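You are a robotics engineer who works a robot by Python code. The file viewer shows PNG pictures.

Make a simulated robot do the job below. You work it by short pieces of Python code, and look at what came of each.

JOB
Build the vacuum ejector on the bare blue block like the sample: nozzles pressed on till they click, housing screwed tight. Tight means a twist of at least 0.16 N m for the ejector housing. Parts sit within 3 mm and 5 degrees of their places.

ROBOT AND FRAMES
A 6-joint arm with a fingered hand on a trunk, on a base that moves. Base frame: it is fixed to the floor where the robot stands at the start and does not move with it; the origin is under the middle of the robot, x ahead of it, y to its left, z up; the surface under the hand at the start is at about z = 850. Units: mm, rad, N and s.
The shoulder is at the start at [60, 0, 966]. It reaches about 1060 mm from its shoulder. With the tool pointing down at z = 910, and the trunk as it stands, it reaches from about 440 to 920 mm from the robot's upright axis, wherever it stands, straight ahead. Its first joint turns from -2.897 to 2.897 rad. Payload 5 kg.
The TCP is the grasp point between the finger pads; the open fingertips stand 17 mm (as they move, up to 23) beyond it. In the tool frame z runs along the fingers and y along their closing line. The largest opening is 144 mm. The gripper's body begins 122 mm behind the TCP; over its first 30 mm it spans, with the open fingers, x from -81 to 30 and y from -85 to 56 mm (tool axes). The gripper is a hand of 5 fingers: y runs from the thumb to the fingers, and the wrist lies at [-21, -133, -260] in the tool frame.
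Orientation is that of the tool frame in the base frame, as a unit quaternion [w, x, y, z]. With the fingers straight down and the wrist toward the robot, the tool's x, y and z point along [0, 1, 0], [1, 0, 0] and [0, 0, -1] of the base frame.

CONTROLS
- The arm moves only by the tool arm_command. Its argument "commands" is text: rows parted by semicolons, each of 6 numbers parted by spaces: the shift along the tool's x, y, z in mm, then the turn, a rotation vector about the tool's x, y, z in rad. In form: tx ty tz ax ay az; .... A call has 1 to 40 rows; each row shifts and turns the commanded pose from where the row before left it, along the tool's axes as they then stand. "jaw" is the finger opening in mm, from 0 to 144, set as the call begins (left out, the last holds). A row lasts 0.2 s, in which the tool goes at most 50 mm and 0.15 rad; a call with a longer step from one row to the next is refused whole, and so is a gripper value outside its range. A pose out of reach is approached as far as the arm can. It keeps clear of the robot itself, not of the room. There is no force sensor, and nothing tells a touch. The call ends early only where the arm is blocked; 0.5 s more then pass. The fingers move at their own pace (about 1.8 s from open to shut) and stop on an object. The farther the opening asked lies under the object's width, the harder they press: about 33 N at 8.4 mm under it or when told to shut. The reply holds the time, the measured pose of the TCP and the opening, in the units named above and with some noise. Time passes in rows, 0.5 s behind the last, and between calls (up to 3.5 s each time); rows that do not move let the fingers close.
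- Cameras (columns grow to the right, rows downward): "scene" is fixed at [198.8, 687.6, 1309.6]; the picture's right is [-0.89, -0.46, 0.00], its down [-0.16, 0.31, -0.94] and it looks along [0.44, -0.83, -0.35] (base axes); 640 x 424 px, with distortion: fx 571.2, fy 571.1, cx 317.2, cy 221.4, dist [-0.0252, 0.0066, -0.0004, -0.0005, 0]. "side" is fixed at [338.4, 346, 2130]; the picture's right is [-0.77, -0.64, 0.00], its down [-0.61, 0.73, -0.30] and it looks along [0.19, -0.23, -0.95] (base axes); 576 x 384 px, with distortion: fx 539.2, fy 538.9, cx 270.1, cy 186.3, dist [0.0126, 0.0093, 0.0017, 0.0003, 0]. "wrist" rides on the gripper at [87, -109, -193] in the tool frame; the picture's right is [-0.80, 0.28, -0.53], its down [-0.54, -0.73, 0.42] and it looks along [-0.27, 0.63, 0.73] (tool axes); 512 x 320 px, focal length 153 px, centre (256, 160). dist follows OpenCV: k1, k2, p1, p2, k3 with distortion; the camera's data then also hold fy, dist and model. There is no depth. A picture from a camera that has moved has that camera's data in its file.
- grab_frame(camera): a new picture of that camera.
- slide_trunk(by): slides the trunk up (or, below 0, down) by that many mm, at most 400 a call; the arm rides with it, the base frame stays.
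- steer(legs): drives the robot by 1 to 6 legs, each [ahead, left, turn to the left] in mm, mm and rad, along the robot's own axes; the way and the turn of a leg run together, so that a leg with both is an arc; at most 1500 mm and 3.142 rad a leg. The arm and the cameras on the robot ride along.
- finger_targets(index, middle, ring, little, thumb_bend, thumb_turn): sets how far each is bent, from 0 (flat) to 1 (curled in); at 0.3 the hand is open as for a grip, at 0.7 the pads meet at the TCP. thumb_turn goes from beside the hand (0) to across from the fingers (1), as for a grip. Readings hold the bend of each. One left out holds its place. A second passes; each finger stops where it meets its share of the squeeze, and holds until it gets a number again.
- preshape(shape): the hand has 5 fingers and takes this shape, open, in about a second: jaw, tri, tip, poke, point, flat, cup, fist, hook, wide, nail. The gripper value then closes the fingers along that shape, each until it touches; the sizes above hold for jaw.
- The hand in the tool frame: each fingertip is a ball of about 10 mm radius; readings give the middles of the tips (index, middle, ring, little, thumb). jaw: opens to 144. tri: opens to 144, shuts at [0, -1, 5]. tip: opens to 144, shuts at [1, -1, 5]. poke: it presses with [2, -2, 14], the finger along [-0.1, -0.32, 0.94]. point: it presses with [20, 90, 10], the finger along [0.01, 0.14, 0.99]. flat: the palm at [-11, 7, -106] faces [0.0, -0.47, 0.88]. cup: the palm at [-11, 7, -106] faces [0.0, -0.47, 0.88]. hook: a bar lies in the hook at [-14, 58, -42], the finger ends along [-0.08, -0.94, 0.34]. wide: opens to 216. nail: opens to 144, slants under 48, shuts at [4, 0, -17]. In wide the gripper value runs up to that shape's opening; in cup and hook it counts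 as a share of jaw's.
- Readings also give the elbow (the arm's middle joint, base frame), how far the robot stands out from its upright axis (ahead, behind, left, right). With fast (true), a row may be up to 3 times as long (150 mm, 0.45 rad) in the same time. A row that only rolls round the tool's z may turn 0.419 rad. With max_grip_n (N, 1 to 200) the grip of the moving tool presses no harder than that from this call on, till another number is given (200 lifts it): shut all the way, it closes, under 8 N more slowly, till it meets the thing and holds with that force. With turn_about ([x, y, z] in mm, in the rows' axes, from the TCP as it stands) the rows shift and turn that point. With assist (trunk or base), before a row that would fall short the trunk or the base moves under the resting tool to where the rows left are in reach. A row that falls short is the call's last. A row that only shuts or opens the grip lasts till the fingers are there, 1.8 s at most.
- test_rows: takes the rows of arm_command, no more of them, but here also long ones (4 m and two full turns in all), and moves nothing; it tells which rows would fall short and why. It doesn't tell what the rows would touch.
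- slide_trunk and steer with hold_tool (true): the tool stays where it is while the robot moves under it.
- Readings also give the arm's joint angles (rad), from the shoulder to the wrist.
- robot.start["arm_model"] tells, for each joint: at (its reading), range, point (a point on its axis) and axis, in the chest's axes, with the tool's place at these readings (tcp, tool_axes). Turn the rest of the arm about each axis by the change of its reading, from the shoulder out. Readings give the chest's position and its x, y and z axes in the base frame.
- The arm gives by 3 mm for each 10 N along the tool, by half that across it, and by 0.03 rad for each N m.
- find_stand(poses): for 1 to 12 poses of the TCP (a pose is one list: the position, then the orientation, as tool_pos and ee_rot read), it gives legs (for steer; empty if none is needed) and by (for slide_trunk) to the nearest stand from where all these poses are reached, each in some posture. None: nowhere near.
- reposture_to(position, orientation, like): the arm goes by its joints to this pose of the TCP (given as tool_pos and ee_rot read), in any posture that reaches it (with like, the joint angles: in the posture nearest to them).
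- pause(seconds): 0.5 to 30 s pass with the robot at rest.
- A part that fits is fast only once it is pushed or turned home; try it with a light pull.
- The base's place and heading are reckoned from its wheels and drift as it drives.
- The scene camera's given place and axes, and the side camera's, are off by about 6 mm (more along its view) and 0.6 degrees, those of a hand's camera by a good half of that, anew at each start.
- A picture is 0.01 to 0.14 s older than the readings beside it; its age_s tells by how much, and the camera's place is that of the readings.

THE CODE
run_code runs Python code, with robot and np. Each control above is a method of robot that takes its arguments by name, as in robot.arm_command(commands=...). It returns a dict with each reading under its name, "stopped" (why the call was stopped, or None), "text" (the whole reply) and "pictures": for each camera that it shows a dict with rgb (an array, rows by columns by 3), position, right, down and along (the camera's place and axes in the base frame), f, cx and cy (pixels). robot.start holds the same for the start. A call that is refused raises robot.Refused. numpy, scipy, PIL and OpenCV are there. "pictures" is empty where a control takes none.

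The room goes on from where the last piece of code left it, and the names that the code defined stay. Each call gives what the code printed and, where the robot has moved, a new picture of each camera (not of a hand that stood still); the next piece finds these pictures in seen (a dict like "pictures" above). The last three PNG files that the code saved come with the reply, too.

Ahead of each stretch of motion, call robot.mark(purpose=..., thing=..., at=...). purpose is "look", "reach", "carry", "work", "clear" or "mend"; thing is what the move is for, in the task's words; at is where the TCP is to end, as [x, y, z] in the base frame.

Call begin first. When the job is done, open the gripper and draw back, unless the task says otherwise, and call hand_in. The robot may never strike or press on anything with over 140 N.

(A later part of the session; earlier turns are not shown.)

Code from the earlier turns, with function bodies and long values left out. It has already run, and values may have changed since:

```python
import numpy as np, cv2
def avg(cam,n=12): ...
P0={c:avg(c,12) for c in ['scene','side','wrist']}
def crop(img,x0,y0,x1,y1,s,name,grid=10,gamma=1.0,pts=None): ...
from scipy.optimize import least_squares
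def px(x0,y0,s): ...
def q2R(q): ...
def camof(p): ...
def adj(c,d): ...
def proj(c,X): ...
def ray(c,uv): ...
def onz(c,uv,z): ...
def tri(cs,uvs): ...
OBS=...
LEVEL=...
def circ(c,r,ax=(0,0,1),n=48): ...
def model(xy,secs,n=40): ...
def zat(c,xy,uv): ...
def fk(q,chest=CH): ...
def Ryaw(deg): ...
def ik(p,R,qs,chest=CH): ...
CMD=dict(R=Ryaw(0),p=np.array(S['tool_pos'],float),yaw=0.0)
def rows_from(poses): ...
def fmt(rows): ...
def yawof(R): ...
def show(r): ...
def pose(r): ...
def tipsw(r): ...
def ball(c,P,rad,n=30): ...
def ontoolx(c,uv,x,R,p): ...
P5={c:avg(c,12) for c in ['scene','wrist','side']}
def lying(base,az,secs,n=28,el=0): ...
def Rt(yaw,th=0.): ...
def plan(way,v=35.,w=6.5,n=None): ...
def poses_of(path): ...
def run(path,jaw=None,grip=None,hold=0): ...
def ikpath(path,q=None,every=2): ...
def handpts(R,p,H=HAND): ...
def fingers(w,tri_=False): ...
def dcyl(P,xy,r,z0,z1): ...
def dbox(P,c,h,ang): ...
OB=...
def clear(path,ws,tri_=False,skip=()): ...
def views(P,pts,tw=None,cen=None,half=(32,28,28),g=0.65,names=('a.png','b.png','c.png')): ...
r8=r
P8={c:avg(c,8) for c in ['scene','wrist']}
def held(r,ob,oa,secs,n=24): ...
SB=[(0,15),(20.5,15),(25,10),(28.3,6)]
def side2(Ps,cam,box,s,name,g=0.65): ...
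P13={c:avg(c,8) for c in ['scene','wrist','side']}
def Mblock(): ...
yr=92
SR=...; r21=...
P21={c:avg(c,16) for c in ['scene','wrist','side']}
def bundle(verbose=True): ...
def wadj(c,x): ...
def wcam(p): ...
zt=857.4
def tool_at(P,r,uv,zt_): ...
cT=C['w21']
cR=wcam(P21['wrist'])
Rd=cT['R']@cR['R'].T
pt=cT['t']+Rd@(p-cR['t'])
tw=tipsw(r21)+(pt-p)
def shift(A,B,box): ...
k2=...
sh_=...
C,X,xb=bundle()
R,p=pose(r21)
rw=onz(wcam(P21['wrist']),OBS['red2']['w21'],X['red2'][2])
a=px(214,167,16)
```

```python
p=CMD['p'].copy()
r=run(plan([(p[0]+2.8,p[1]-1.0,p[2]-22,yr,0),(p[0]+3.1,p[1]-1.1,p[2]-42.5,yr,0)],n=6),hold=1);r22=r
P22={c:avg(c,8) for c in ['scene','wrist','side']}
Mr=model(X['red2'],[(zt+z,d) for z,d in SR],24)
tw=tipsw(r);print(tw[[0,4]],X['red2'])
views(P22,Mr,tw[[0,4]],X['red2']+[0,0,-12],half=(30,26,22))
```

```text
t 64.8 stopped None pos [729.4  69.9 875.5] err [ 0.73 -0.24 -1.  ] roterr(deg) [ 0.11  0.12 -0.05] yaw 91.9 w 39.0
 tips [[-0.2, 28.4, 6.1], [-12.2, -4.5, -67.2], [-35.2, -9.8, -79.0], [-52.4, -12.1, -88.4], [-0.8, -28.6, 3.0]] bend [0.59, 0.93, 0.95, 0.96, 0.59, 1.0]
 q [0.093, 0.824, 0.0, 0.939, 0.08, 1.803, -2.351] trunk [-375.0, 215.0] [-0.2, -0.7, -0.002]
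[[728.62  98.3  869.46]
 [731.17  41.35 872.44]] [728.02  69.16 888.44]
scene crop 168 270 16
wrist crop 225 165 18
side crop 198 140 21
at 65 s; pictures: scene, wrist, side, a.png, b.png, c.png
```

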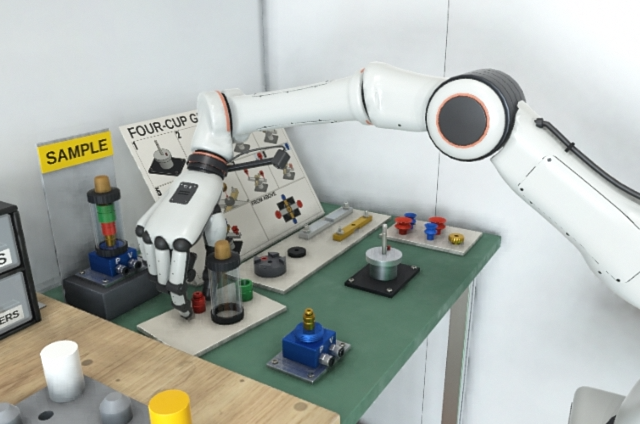

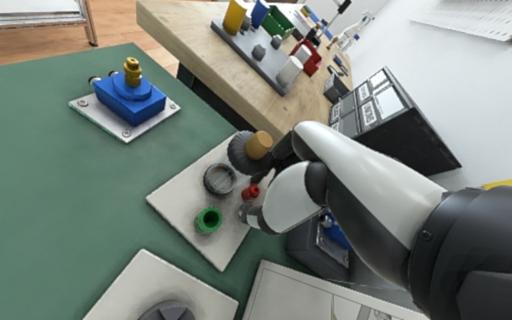

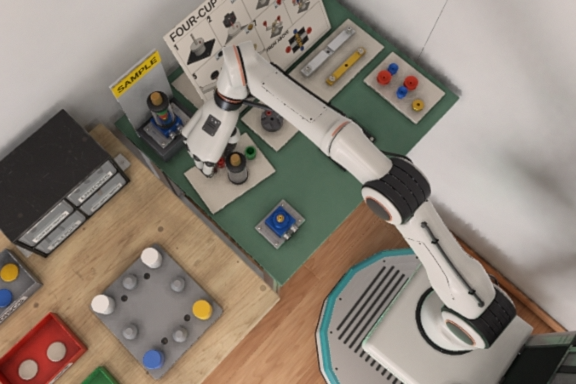

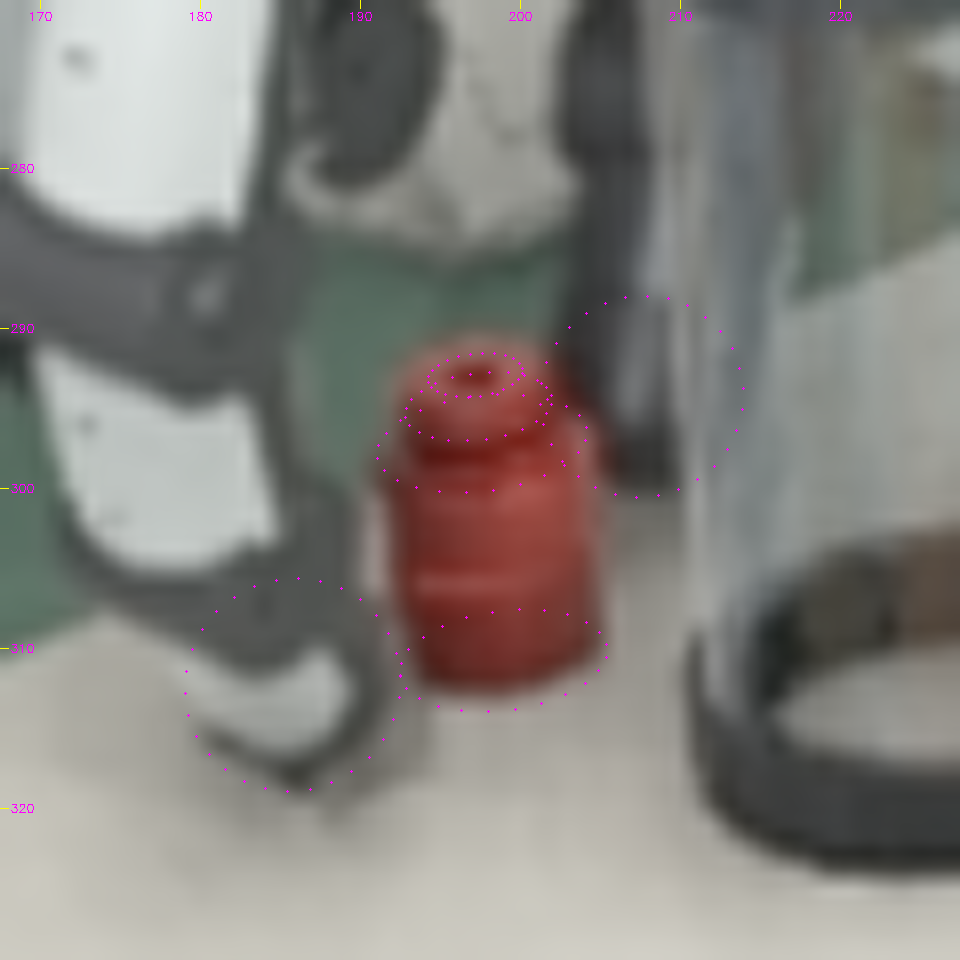

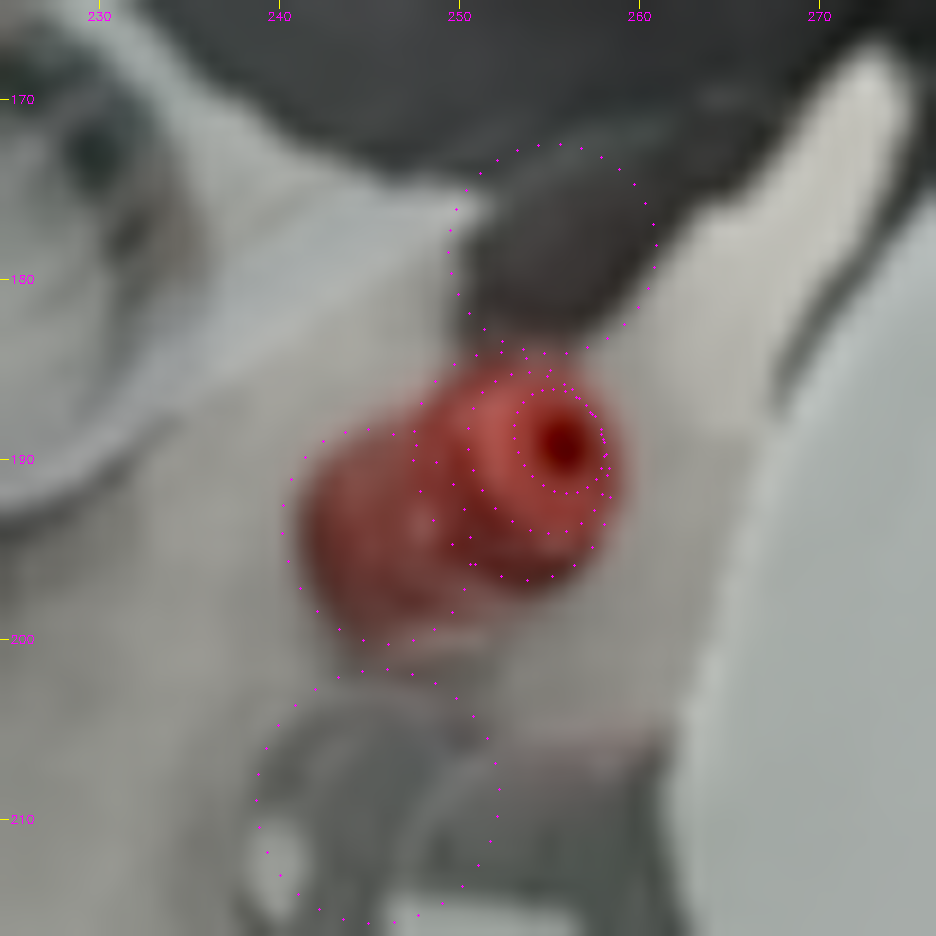

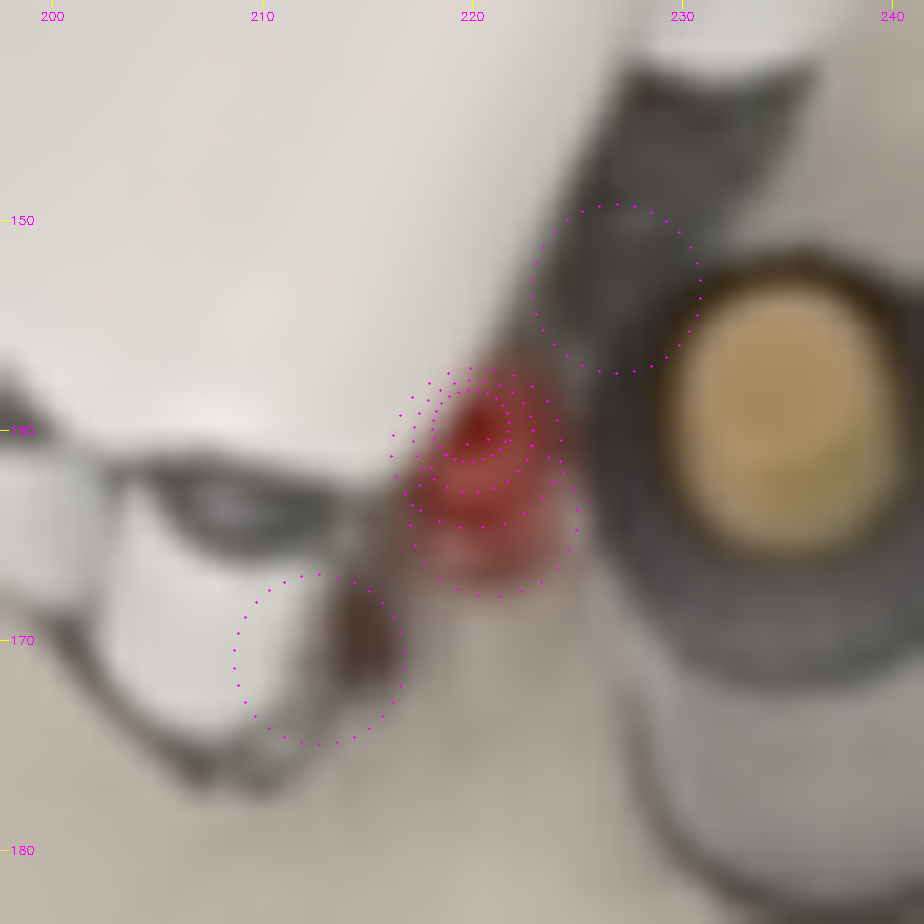

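```python
print(tool_at(P22,r22,px(225,165,18)(565,445),875.8-888.4))
r=run([(*(CMD['p']+[-0.9,-0.8,1.3]),yr,0)],jaw=0,grip=6,hold=7);r23=r
P23={c:avg(c,6) for c in ['scene','wrist']}
tw=tipsw(r);print(tw[[0,4]],X['red2'])
views(P23,Mr,tw[[0,4]],X['red2']+[0,0,-12],half=(30,26,22))
```

```text
[  0.49  -0.35 -12.6 ]
t 66.9 stopped None pos [729.   67.8 877.1] err [ 1.23 -1.54 -0.7 ] roterr(deg) [ 0.    0.   -0.05] yaw 91.9 w 19.7
 tips [[0.0, 16.3, 4.9], [-12.5, -5.0, -78.0], [-35.0, -9.4, -87.8], [-50.8, -10.0, -97.4], [-0.3, -22.2, 3.8]] bend [0.66, 0.98, 1.0, 1.0, 0.63, 1.0]
 q [0.093, 0.822, 0.0, 0.939, 0.079, 1.803, -2.351] trunk [-375.0, 215.0] [-0.2, -0.7, -0.002]
[[728.45  84.09 872.2 ]
 [730.05  45.62 873.3 ]] [728.02  69.16 888.44]
scene crop 168 270 16
wrist crop 225 165 18
at 67 s; pictures: scene, wrist, side, a.png, b.png
```

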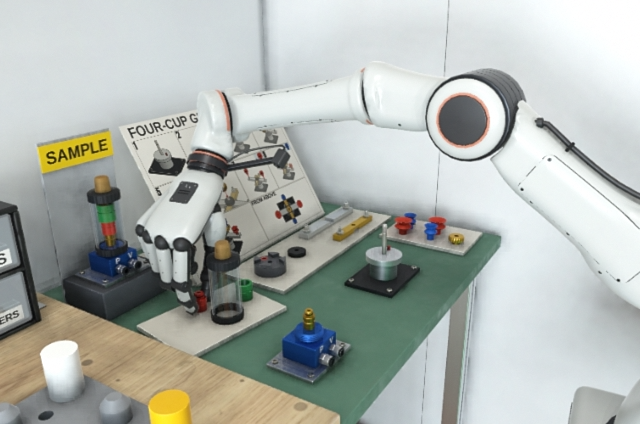

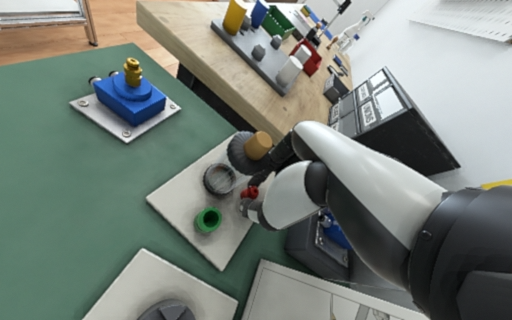

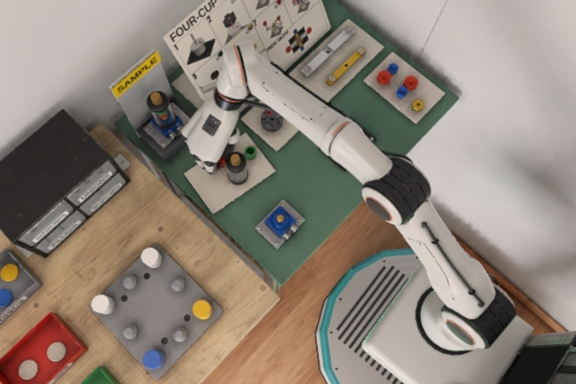

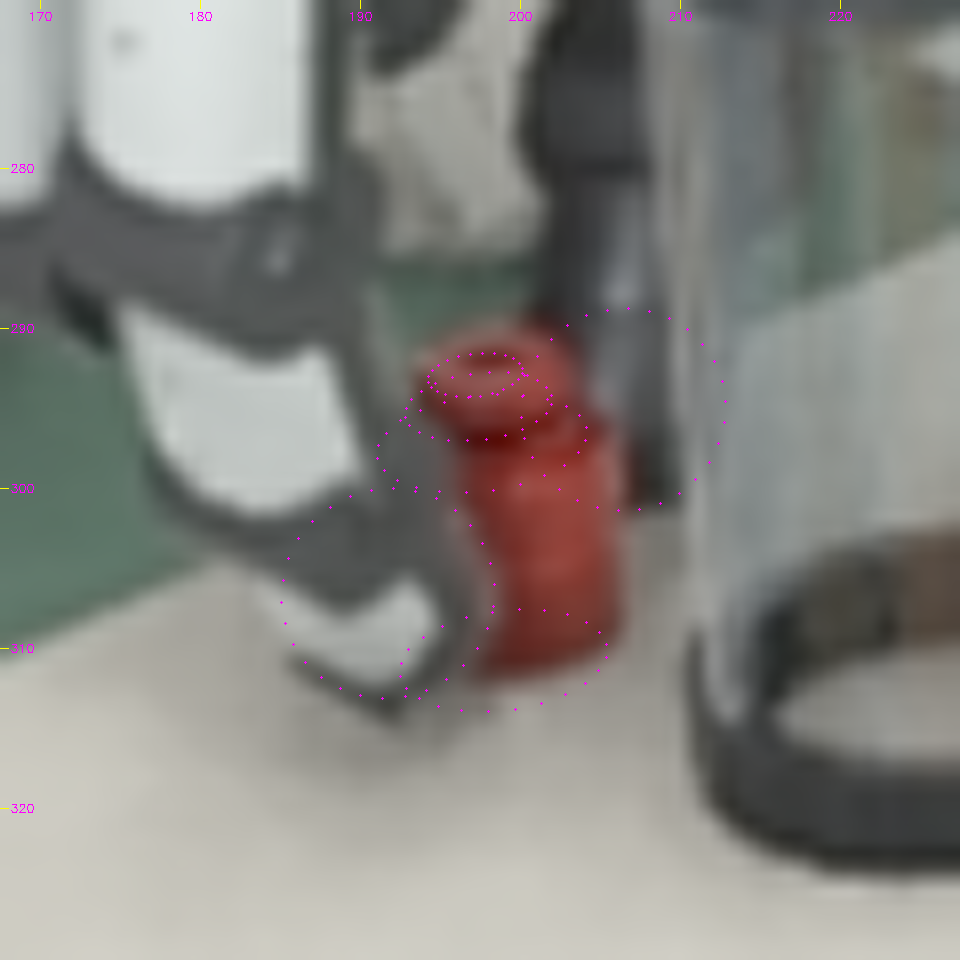

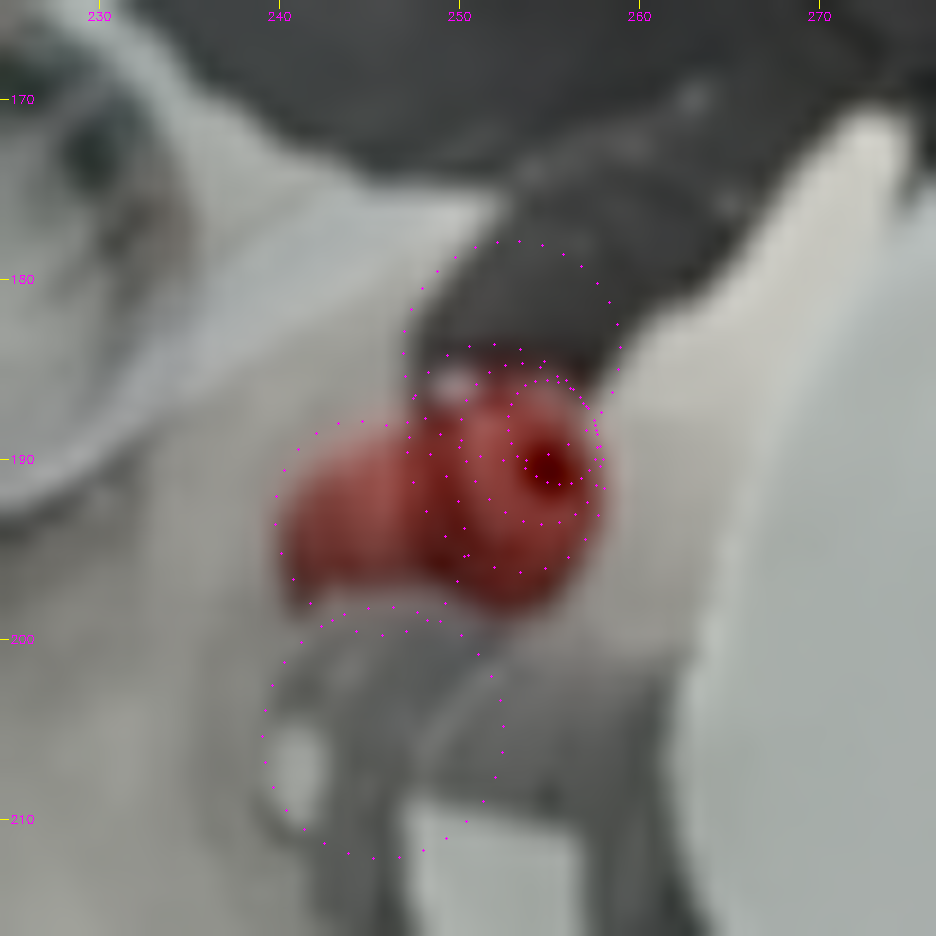

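```python
robot.mark(purpose='carry',thing='red nozzle',at=[517,96,951])
p=CMD['p'].copy()
r=run([(*(p+[0,0,dz]),yr,0) for dz in (4,11,18)],hold=1);r24=r
P24={c:avg(c,6) for c in ['scene','wrist']}
R,p=pose(r23);ob=np.array([0.4,-2.3,877.1-857.9]);oa=np.array([0,0,-1.])
views(P24,held(r,ob,oa,SR),None,X['red2']+[0,0,6],half=(30,26,22))
```

```text
t 67.9 stopped None pos [729.4  67.8 893.7] err [ 1.63 -1.54 -2.1 ] roterr(deg) [ 0.    0.   -0.05] yaw 91.9 w 19.8
 tips [[0.0, 16.3, 4.9], [-11.7, -3.2, -83.1], [-36.1, -6.7, -91.8], [-52.7, -7.1, -100.3], [-0.3, -22.2, 3.8]] bend [0.66, 1.0, 1.0, 1.0, 0.63, 1.0]
 q [0.093, 0.815, 0.0, 0.908, 0.058, 1.845, -2.347] trunk [-375.0, 215.0] [-0.2, -0.7, -0.002]
scene crop 167 260 16
wrist crop 225 165 18
at 68 s; pictures: scene, wrist, side, a.png, b.png
```

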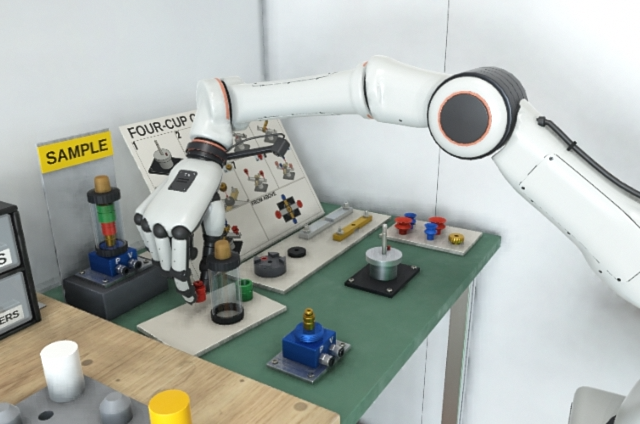

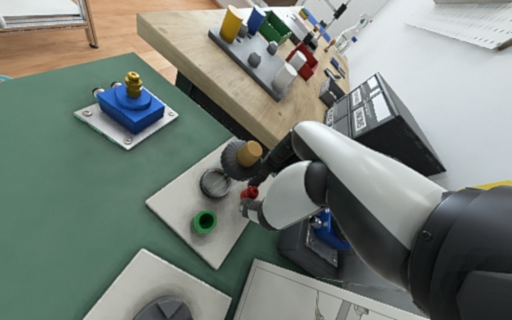

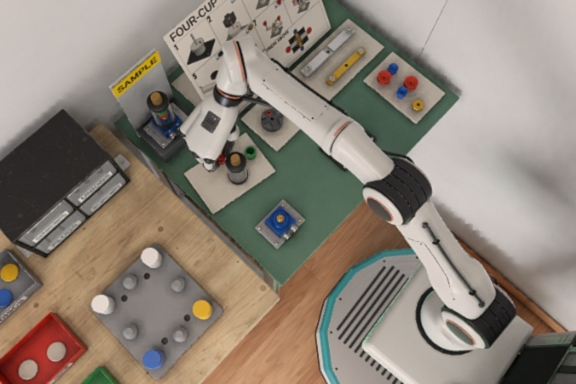

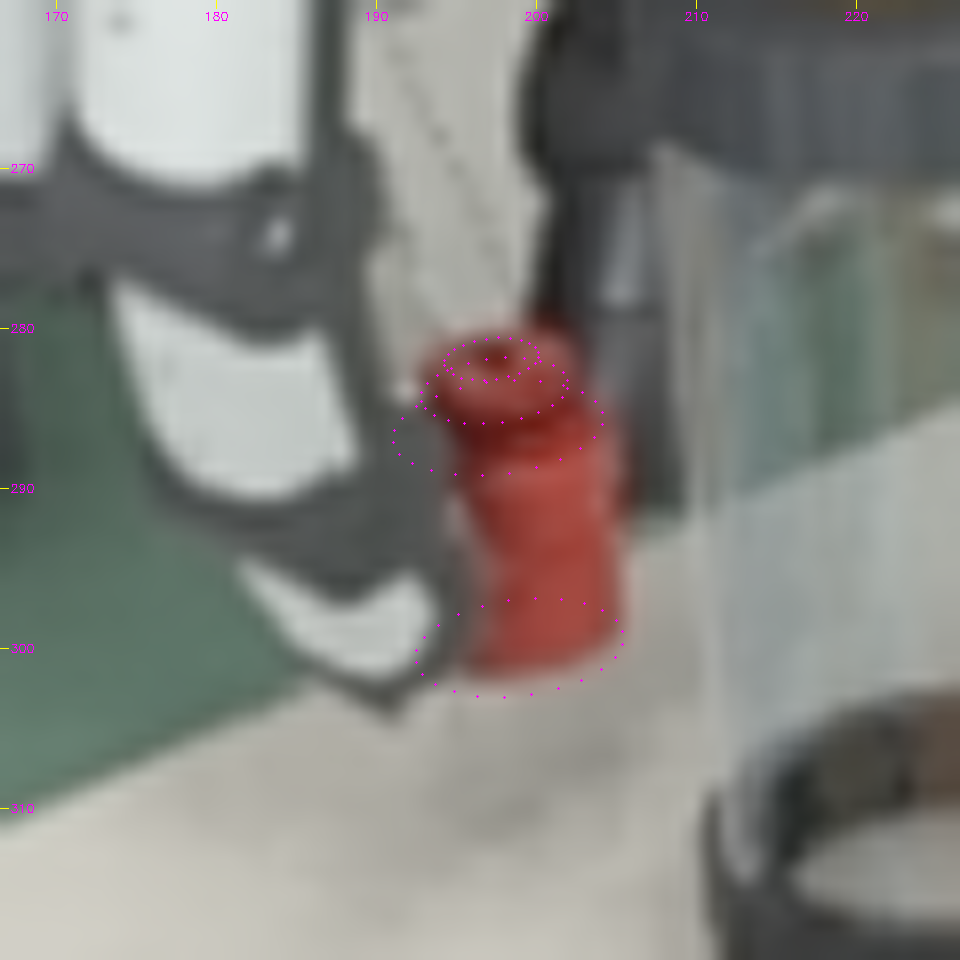

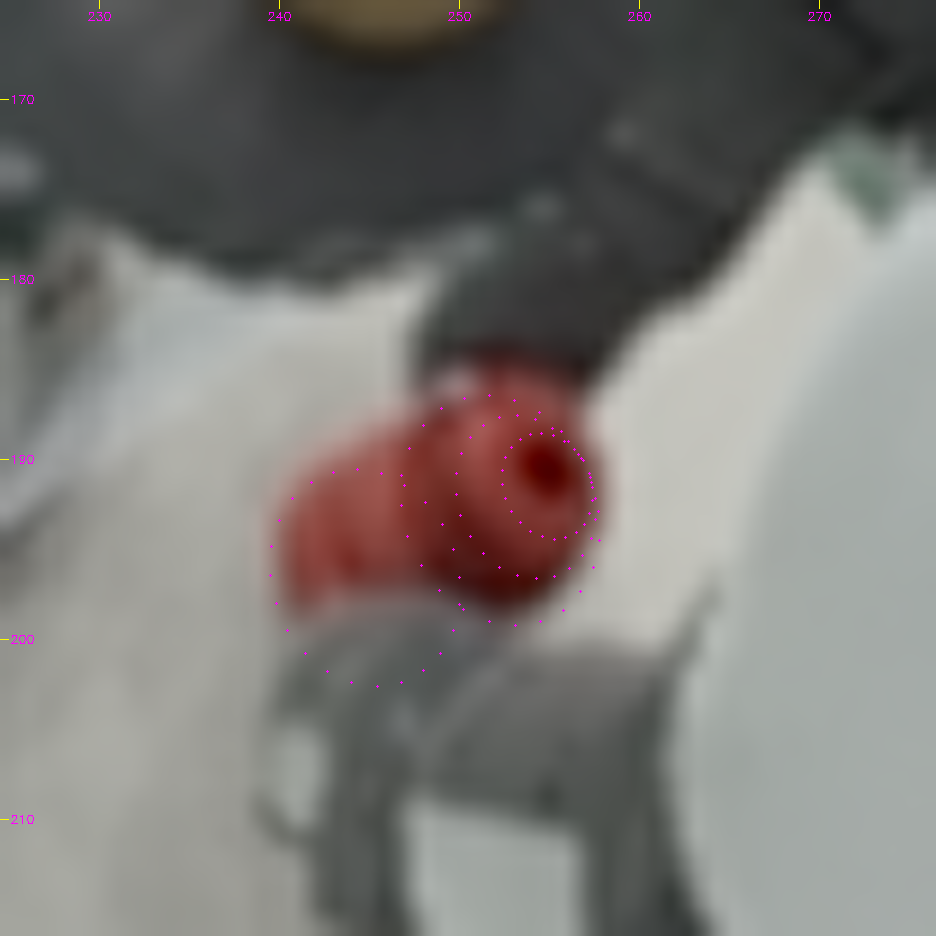

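```python
ob=np.array([0.2,-1.3,19.0]);yb=32
BT=X['btop'].copy();SP=X['spig'].copy()
OB['housing']=lambda P:min(dcyl(P,X['sil2'],24,857,958),dcyl(P,X['sil2'],12,857,982))
tg=BT+[0,0,6]-Ryaw(yb)@ob;print(tg)
p=CMD['p']
path=plan([(p[0],p[1],965,yr,0),(710,73,1016,86,0),(640,85,1024,64,0),(540,95,995,37,0),(*(tg+[-1,1.8,-0.5]),yb,0)],v=32,w=6.5);print(len(path))
clear(path,20)
print(min(OB['housing'](pp+R@ob)-10 for R,pp in poses_of(path)))
t=robot.test_rows(commands=fmt(rows_from(poses_of(path))))['text'];print(t)
if t.startswith('every'):
    r=run(path,hold=1);r25=r
    P25={c:avg(c,8) for c in ['scene','wrist','side']}
    views(P25,np.concatenate([held(r,ob,oa,SR),model(BT,[(BT[2],5)])]),None,BT+[0,0,12],half=(28,26,20))
    R,p=pose(r);print(p+R@ob,BT)
```

```text
[517.87  97.21 951.71]
15
{'housing': (18.5, 2, (4, 20, 5)), 'red': (3.8, 0, (4, 20, 5)), 'green': (41.3, 0, (0, -20, 4)), 'block': (35.0, 14, (0, -20, 4)), 'table': (38.0, 0, (4, 20, 5)), 'tray': (31.5, 0, (4, 20, 5)), 'ped': (33.1, 1, (-64, 20, -116)), 'stack': (14.4, 14, (0, -20, 4))}
10.225875158123326
every row is in reach
fingertips at the last pose, as now bent (base frame): [[530.0, 107.0, 946.0], [521.0, 86.0, 1034.0], [530.0, 64.0, 1043.0], [538.0, 50.0, 1051.0], [499.0, 86.0, 947.0]]
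t 71.3 stopped None pos [517.1  97.7 950.5] err [ 0.23 -1.31 -0.71] roterr(deg) [-0.2   0.11 -0.15] yaw 31.8 w 16.9
 tips [[0.7, 17.1, 5.5], [-11.7, -3.2, -83.1], [-35.9, -7.5, -93.1], [-52.7, -7.1, -100.3], [1.9, -21.2, 3.9]] bend [0.65, 1.0, 1.0, 1.0, 0.64, 1.0]
 q [-0.026, -0.232, 0.0, 2.162, 0.278, 0.81, -1.038] trunk [-375.0, 215.0] [-0.2, -0.7, -0.002]
scene crop 280 274 17
wrist crop 222 169 18
side crop 260 196 24
[515.85  97.12 931.5 ] [516.66  96.69 926.71]
at 71 s; pictures: scene, wrist, side, a.png, b.png, c.png
```

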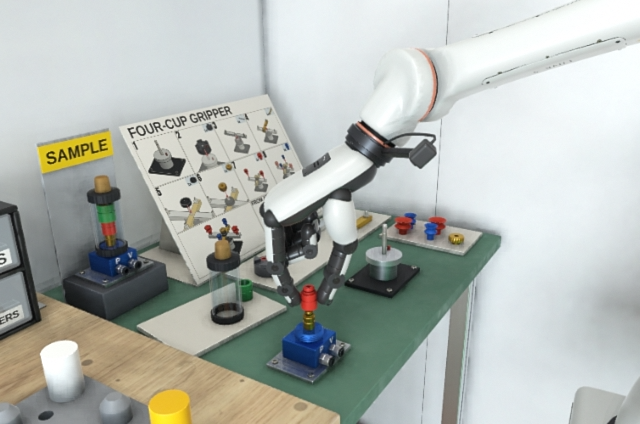

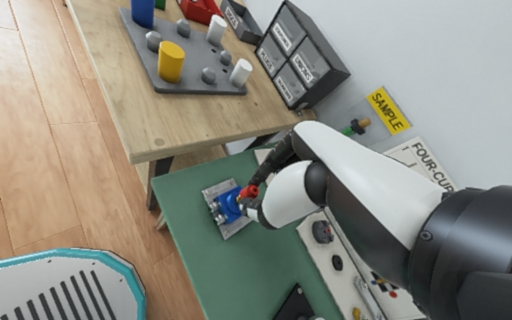

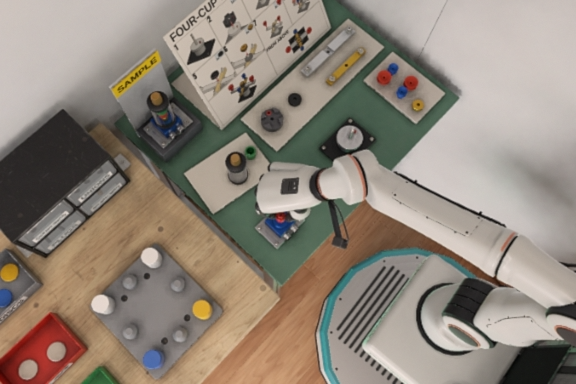

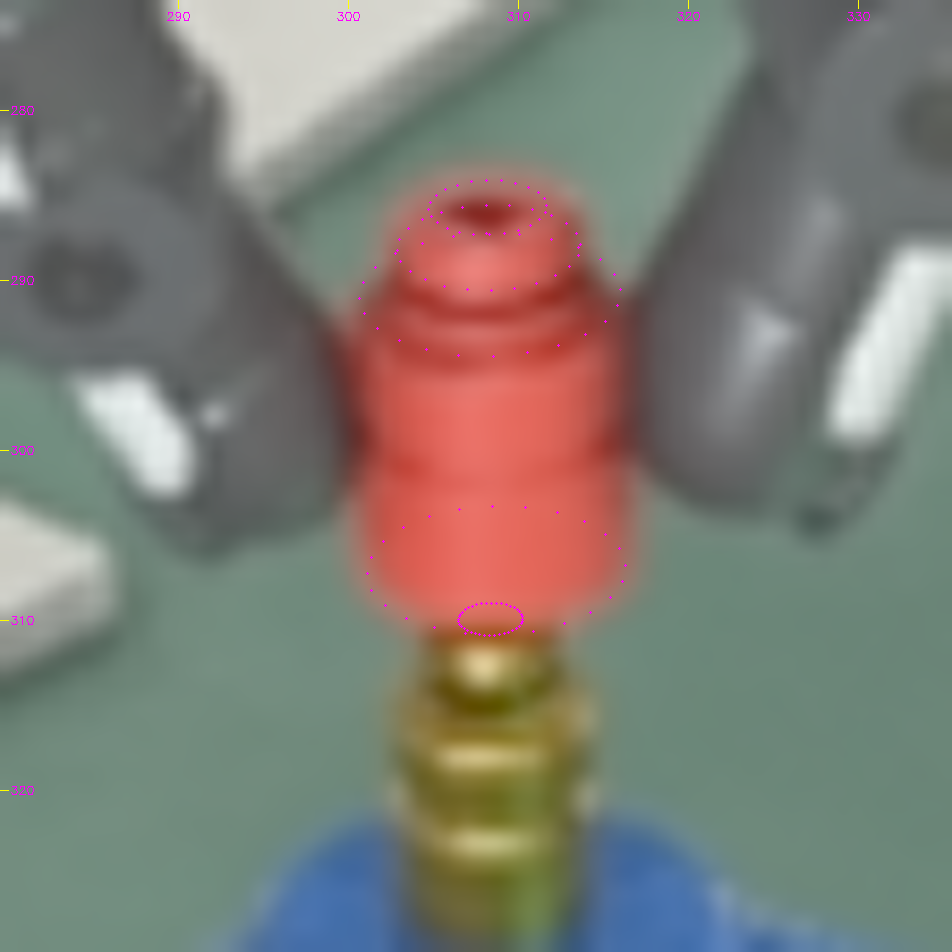

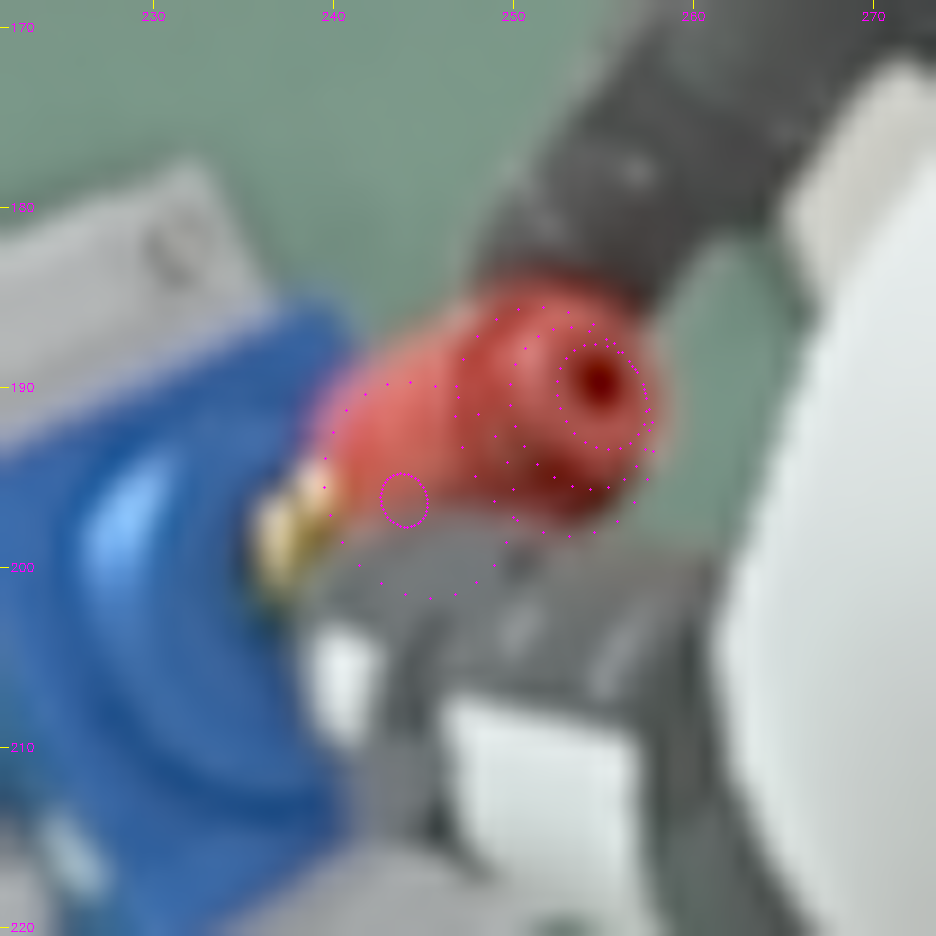

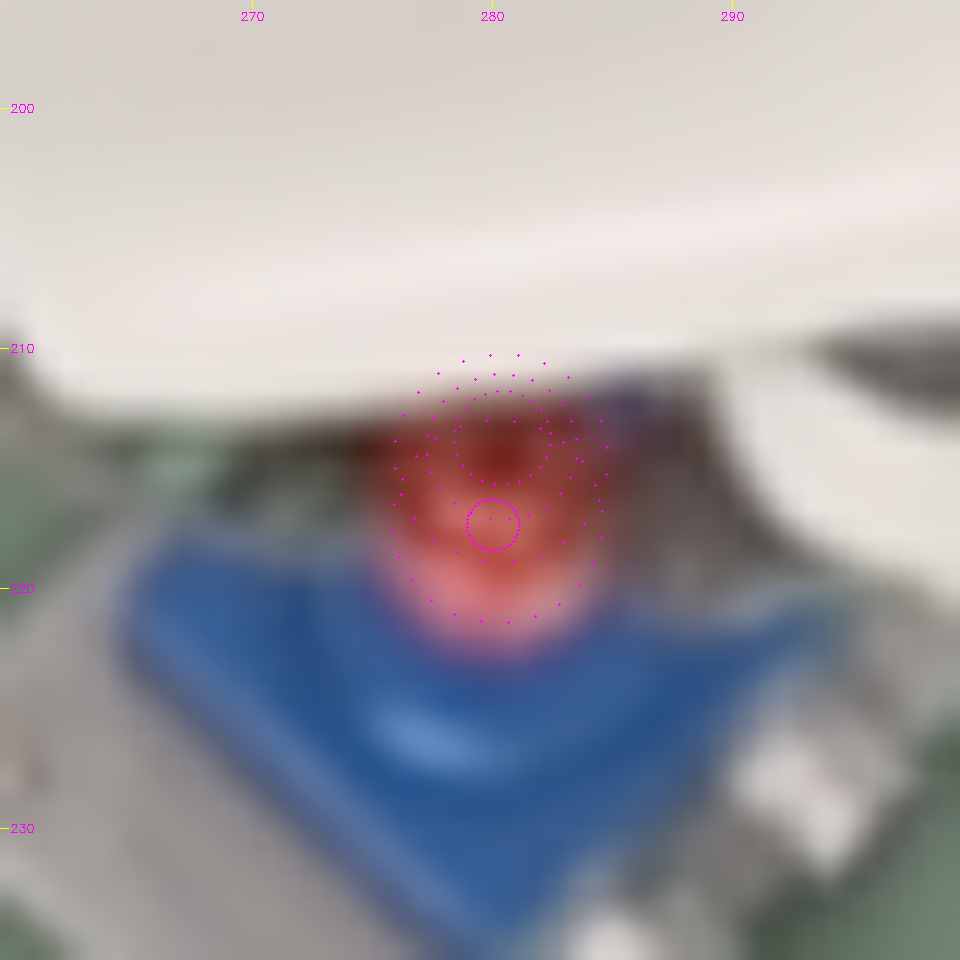

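```python
cs=[C['scene'],wcam(P25['wrist']),C['side']]
uv=[px(280,274,17)(482,213),px(222,169,18)(599,383),px(260,196,24)(500,455)]
T=tri(cs,uv);print(T,[proj(c,T)-u for c,u in zip(cs,uv)],tri(cs[::2],uv[::2]),tri(cs[:2],uv[:2]))
from scipy.ndimage import map_coordinates
def prof(img,a,b,n=None):
    a=np.array(a,float);b=np.array(b,float);n=n or int(np.linalg.norm(b-a)*2)+1
    q=np.linspace(a,b,n);return q,np.stack([map_coordinates(img[...,k],[q[:,1],q[:,0]],order=1) for k in range(3)],-1)
for nm,img,a,b in [('side tray',P21['side']['rgb'],(220.5,163),(220.5,172)),('side now',P25['side']['rgb'],(280,218),(280,227)),('scene now',P25['scene']['rgb'],(297,305),(320,305))]:
    q,v=prof(img,a,b,int(np.linalg.norm(np.subtract(b,a)))+1);print(nm);print(np.c_[q,v.round(),(v[:,0]-v[:,1]).round()].T.astype(int))
for c,top in ((C['side'],X['red2']),(C['side'],T),(C['scene'],X['red2']),(C['scene'],T)):
    m=proj(c,circ(top-[0,0,30.5],10,n=90));print(proj(c,top),m[:,1].max(),m[:,0].min(),m[:,0].max())
```

```text
[515.4   98.63 963.42] [array([ 0.14, -0.18]), array([-0.37, -0.  ]), array([-0.13, -0.18])] [515.17  98.87 963.33] [516.01  98.26 963.02]
side tray
[[220 220 220 220 220 220 220 220 220 220]
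 [163 164 165 166 167 168 169 170 171 172]
 [121  98 106 104  95 114 133 140 144 147]
 [ 37  23  40  47  52  86 116 127 132 135]
 [ 30  18  34  41  44  76 104 114 119 122]
 [ 84  75  66  57  43  28  18  13  12  12]]
side now
[[280 280 280 280 280 280 280 280 280 280]
 [218 219 220 221 222 223 224 225 226 227]
 [158 156 175 167 119  58  27  21  27  37]
 [ 49  44  63  71  60  44  43  50  61  72]
 [ 42  38  62  83  92  92  98 109 122 132]
 [109 112 112  96  59  14 -16 -29 -34 -35]]
scene now
[[297 298 299 300 301 302 303 304 305 306 307 308 309 310 311 312 313 314 315 316 317 318 319 320]
 [305 305 305 305 305 305 305 305 305 305 305 305 305 305 305 305 305 305 305 305 305 305 305 305]
 [ 62  71  83 109 138 165 189 201 210 218 223 223 220 218 213 208 199 186 164 134 107  85  75  73]
 [ 77  86  90  85  65  50  51  54  59  65  71  70  67  65  63  62  59  56  54  61  80  92  96  96]
 [ 68  76  78  74  54  39  41  44  49  55  61  60  56  54  51  50  48  46  45  52  68  79  82  83]
 [-15 -16  -7  24  73 116 139 148 152 152 152 152 153 152 150 146 140 130 110  73  27  -7 -21 -23]]
[219.94 159.84] 167.85139945464832 217.03541461456564 225.0143640688995
[280.22 214.3 ] 221.93832549468306 275.613842390196 284.36445725863445
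[197.24 293.15] 313.68535719799144 192.45502752347926 205.41814452176726
[308.02 285.88] 310.45120057676223 300.80901245751727 316.0409862629117
at 71 s; pictures: none, as the robot has not moved
```

```python
R,p=pose(r25);ob=R.T@(np.array([515.1,99.1,932.5])-p);oa=R.T@((T-np.array([515.1,99.1,932.5]))/np.linalg.norm(T-np.array([515.1,99.1,932.5])));print(ob,oa)
robot.mark(purpose='work',thing='red nozzle onto the brass nozzle',at=[521,92,936])
p=CMD['p'].copy()
r=run([(*(p+d),yb,0) for d in ([1.0,-1.5,-1],[1.7,-2.6,-3.2],[1.7,-2.6,-5.5])],hold=1);r26=r
P26={c:avg(c,8) for c in ['scene','wrist','side']}
SR=[(0,20),(23.5,20),(28,14),(30.9,7)]
views(P26,np.concatenate([model(BT,[(927+z,d) for z,d in SR],24)]),None,BT+[0,0,8],half=(28,26,20))
R,p=pose(r);print(p+R@ob,BT)
```

```text
[ 2.28 -0.9  18.  ] [-0.02 -0.   -1.  ]
t 72.4 stopped None pos [518.4  95.3 946.4] err [-0.17 -1.11  0.69] roterr(deg) [-0.3   0.17  0.  ] yaw 32.0 w 15.8
 tips [[1.9, 16.7, 5.8], [-11.7, -3.2, -83.1], [-35.9, -7.5, -93.1], [-52.7, -7.1, -100.3], [1.0, -21.8, 4.2]] bend [0.65, 1.0, 1.0, 1.0, 0.65, 1.0]
 q [-0.021, -0.222, 0.0, 2.164, 0.291, 0.801, -1.052] trunk [-375.0, 215.0] [-0.2, -0.7, -0.002]
scene crop 280 277 17
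wrist crop 221 168 18
side crop 260 197 24
[516.38  96.66 928.4 ] [516.66  96.69 926.71]
at 72 s; pictures: scene, wrist, side, a.png, b.png, c.png
```

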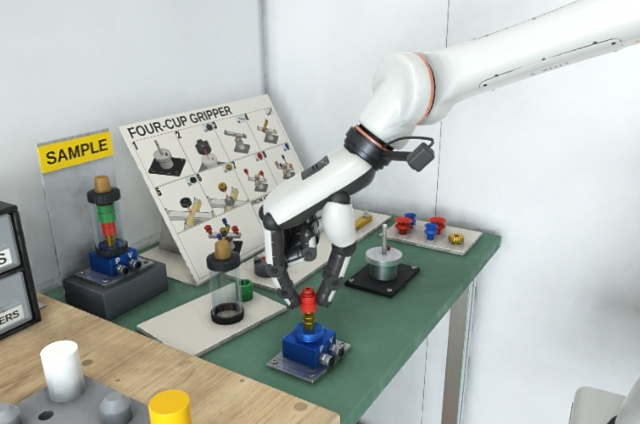

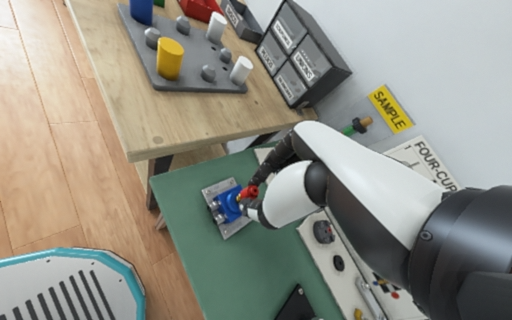

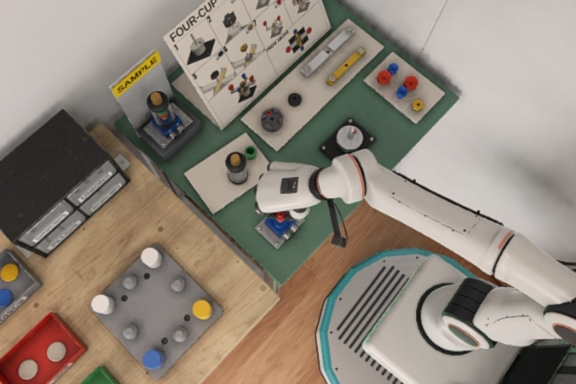

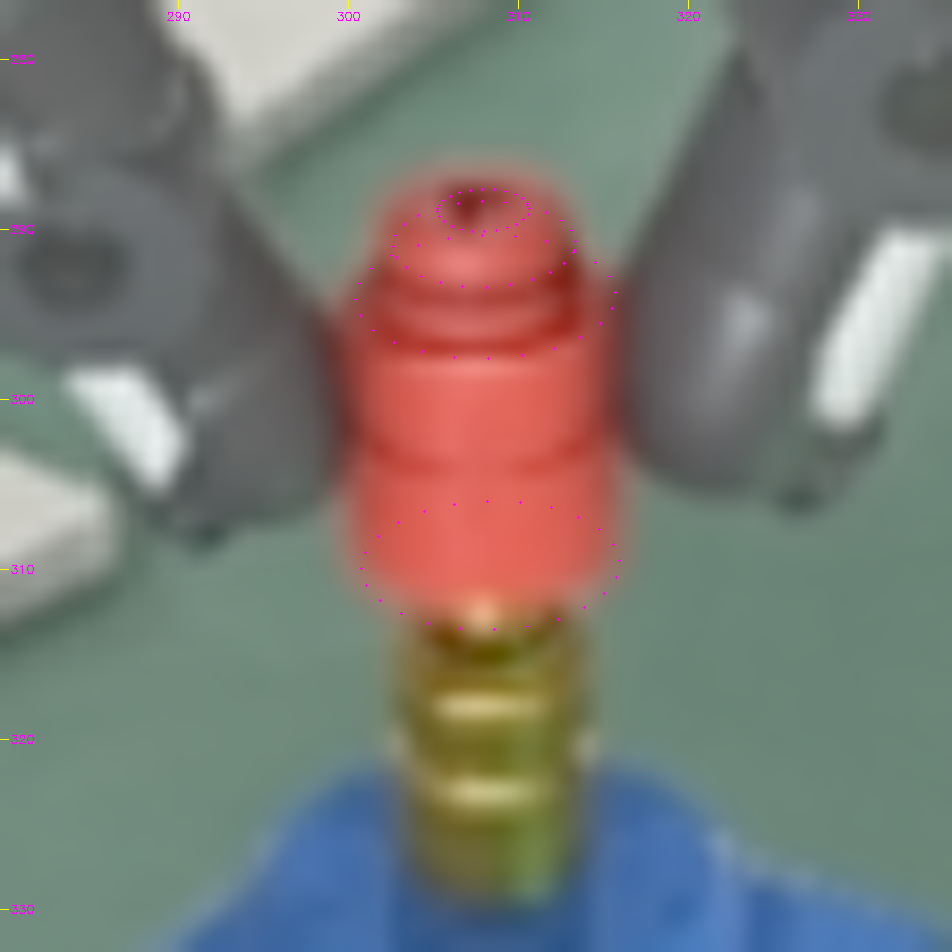

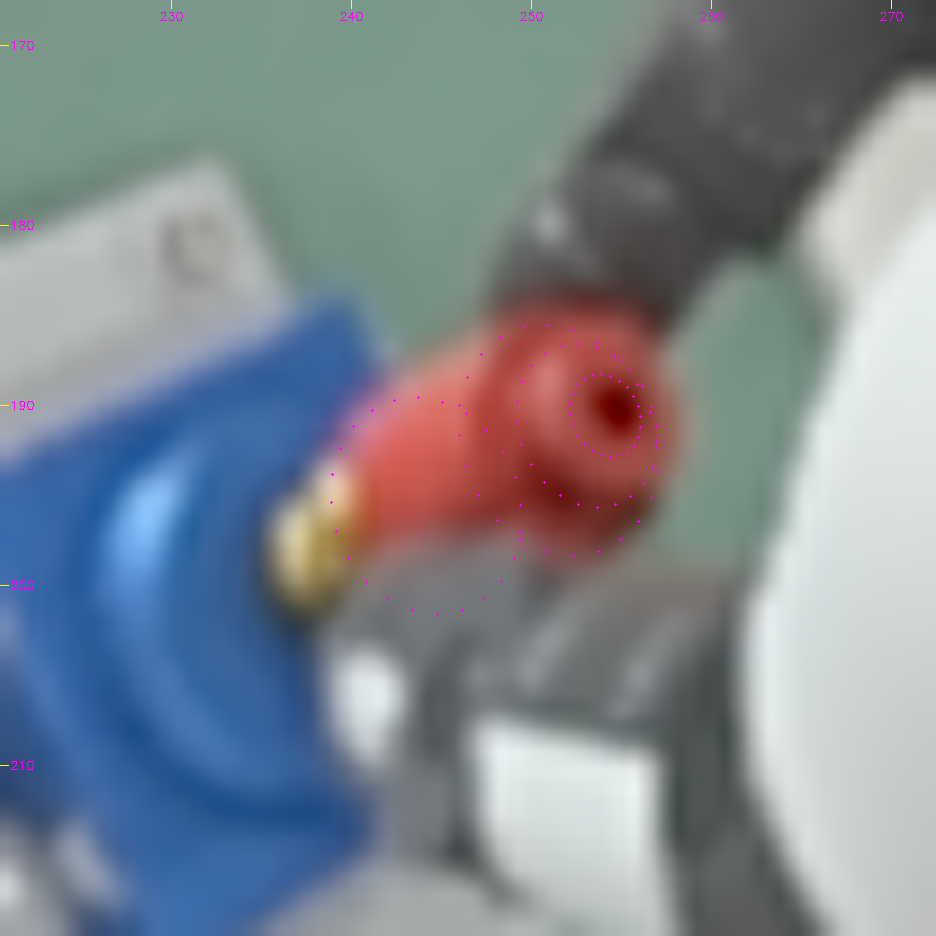

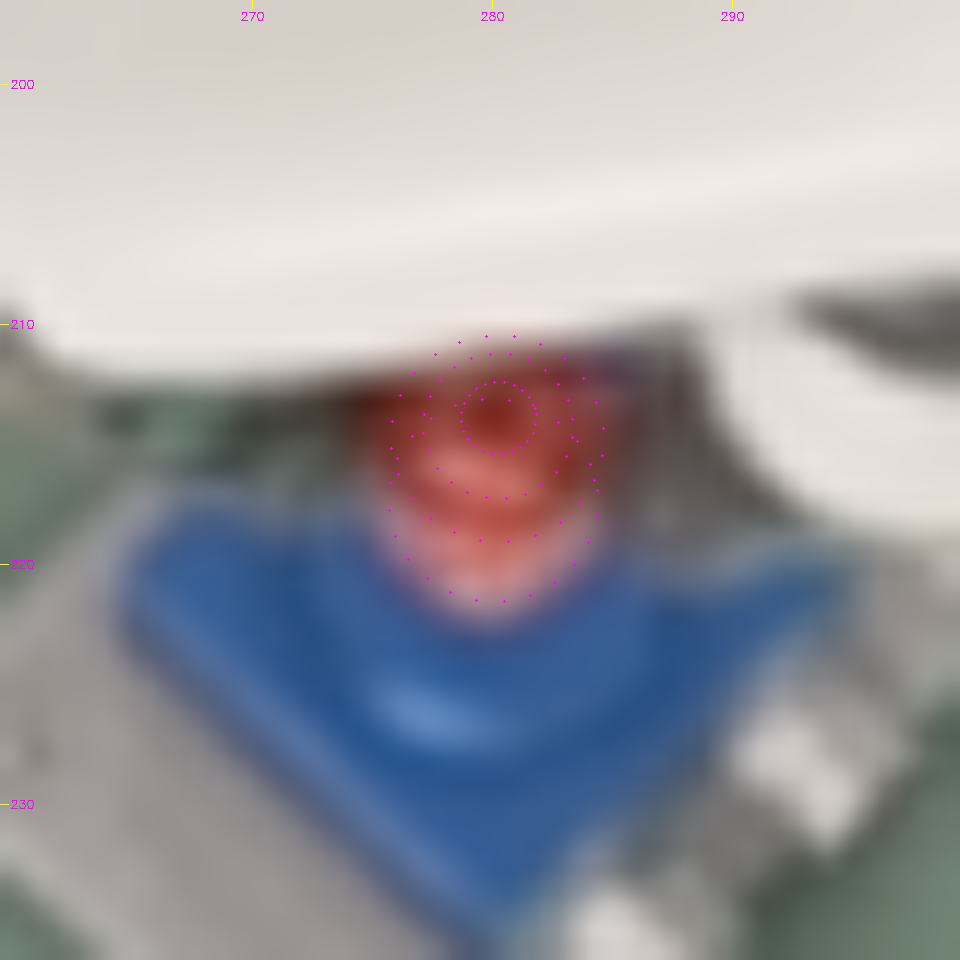

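```python
p=CMD['p'].copy()+[-0.5,-0.25,0]
r=run([(*(p+d),yb,0) for d in ([0,0,-1.5],[0,0,-3.2],[0,0,-5],[0.3,-0.5,-6.3],[0.9,-1.4,-7.2],[1.5,-2.3,-8],[2.0,-3.0,-8.5])],grip=13,hold=1);r27=r
P27={c:avg(c,8) for c in ['scene','wrist','side']}
ZB=897.4
def Mstack(n=2):
    m=[model(SP,[(ZB+z,d) for z,d in SB[:2]],24),model(SP,[(ZB+20.5+z,d) for z,d in SR],24)]
    return np.concatenate(m)
views(P27,Mstack(),None,BT+[0,0,-2],half=(28,26,20))
R,p=pose(r);print(p+R@ob,BT)
```

```text
t 74.0 stopped None pos [520.4  92.7 940.5] err [ 0.33 -0.46  3.29] roterr(deg) [-0.16 -0.04  0.  ] yaw 32.0 w 17.2
 tips [[0.9, 15.8, 5.8], [-12.3, -2.4, -84.3], [-34.2, -5.5, -93.2], [-52.7, -7.1, -100.3], [0.3, -20.0, 4.1]] bend [0.66, 1.0, 1.0, 1.0, 0.64, 1.0]
 q [-0.012, -0.213, 0.0, 2.171, 0.312, 0.787, -1.075] trunk [-375.0, 215.0] [-0.2, -0.7, -0.002]
scene crop 280 283 17
wrist crop 218 168 18
side crop 260 198 24
[518.45  94.11 922.5 ] [516.66  96.69 926.71]
at 74 s; pictures: scene, wrist, side, a.png, b.png, c.png
```

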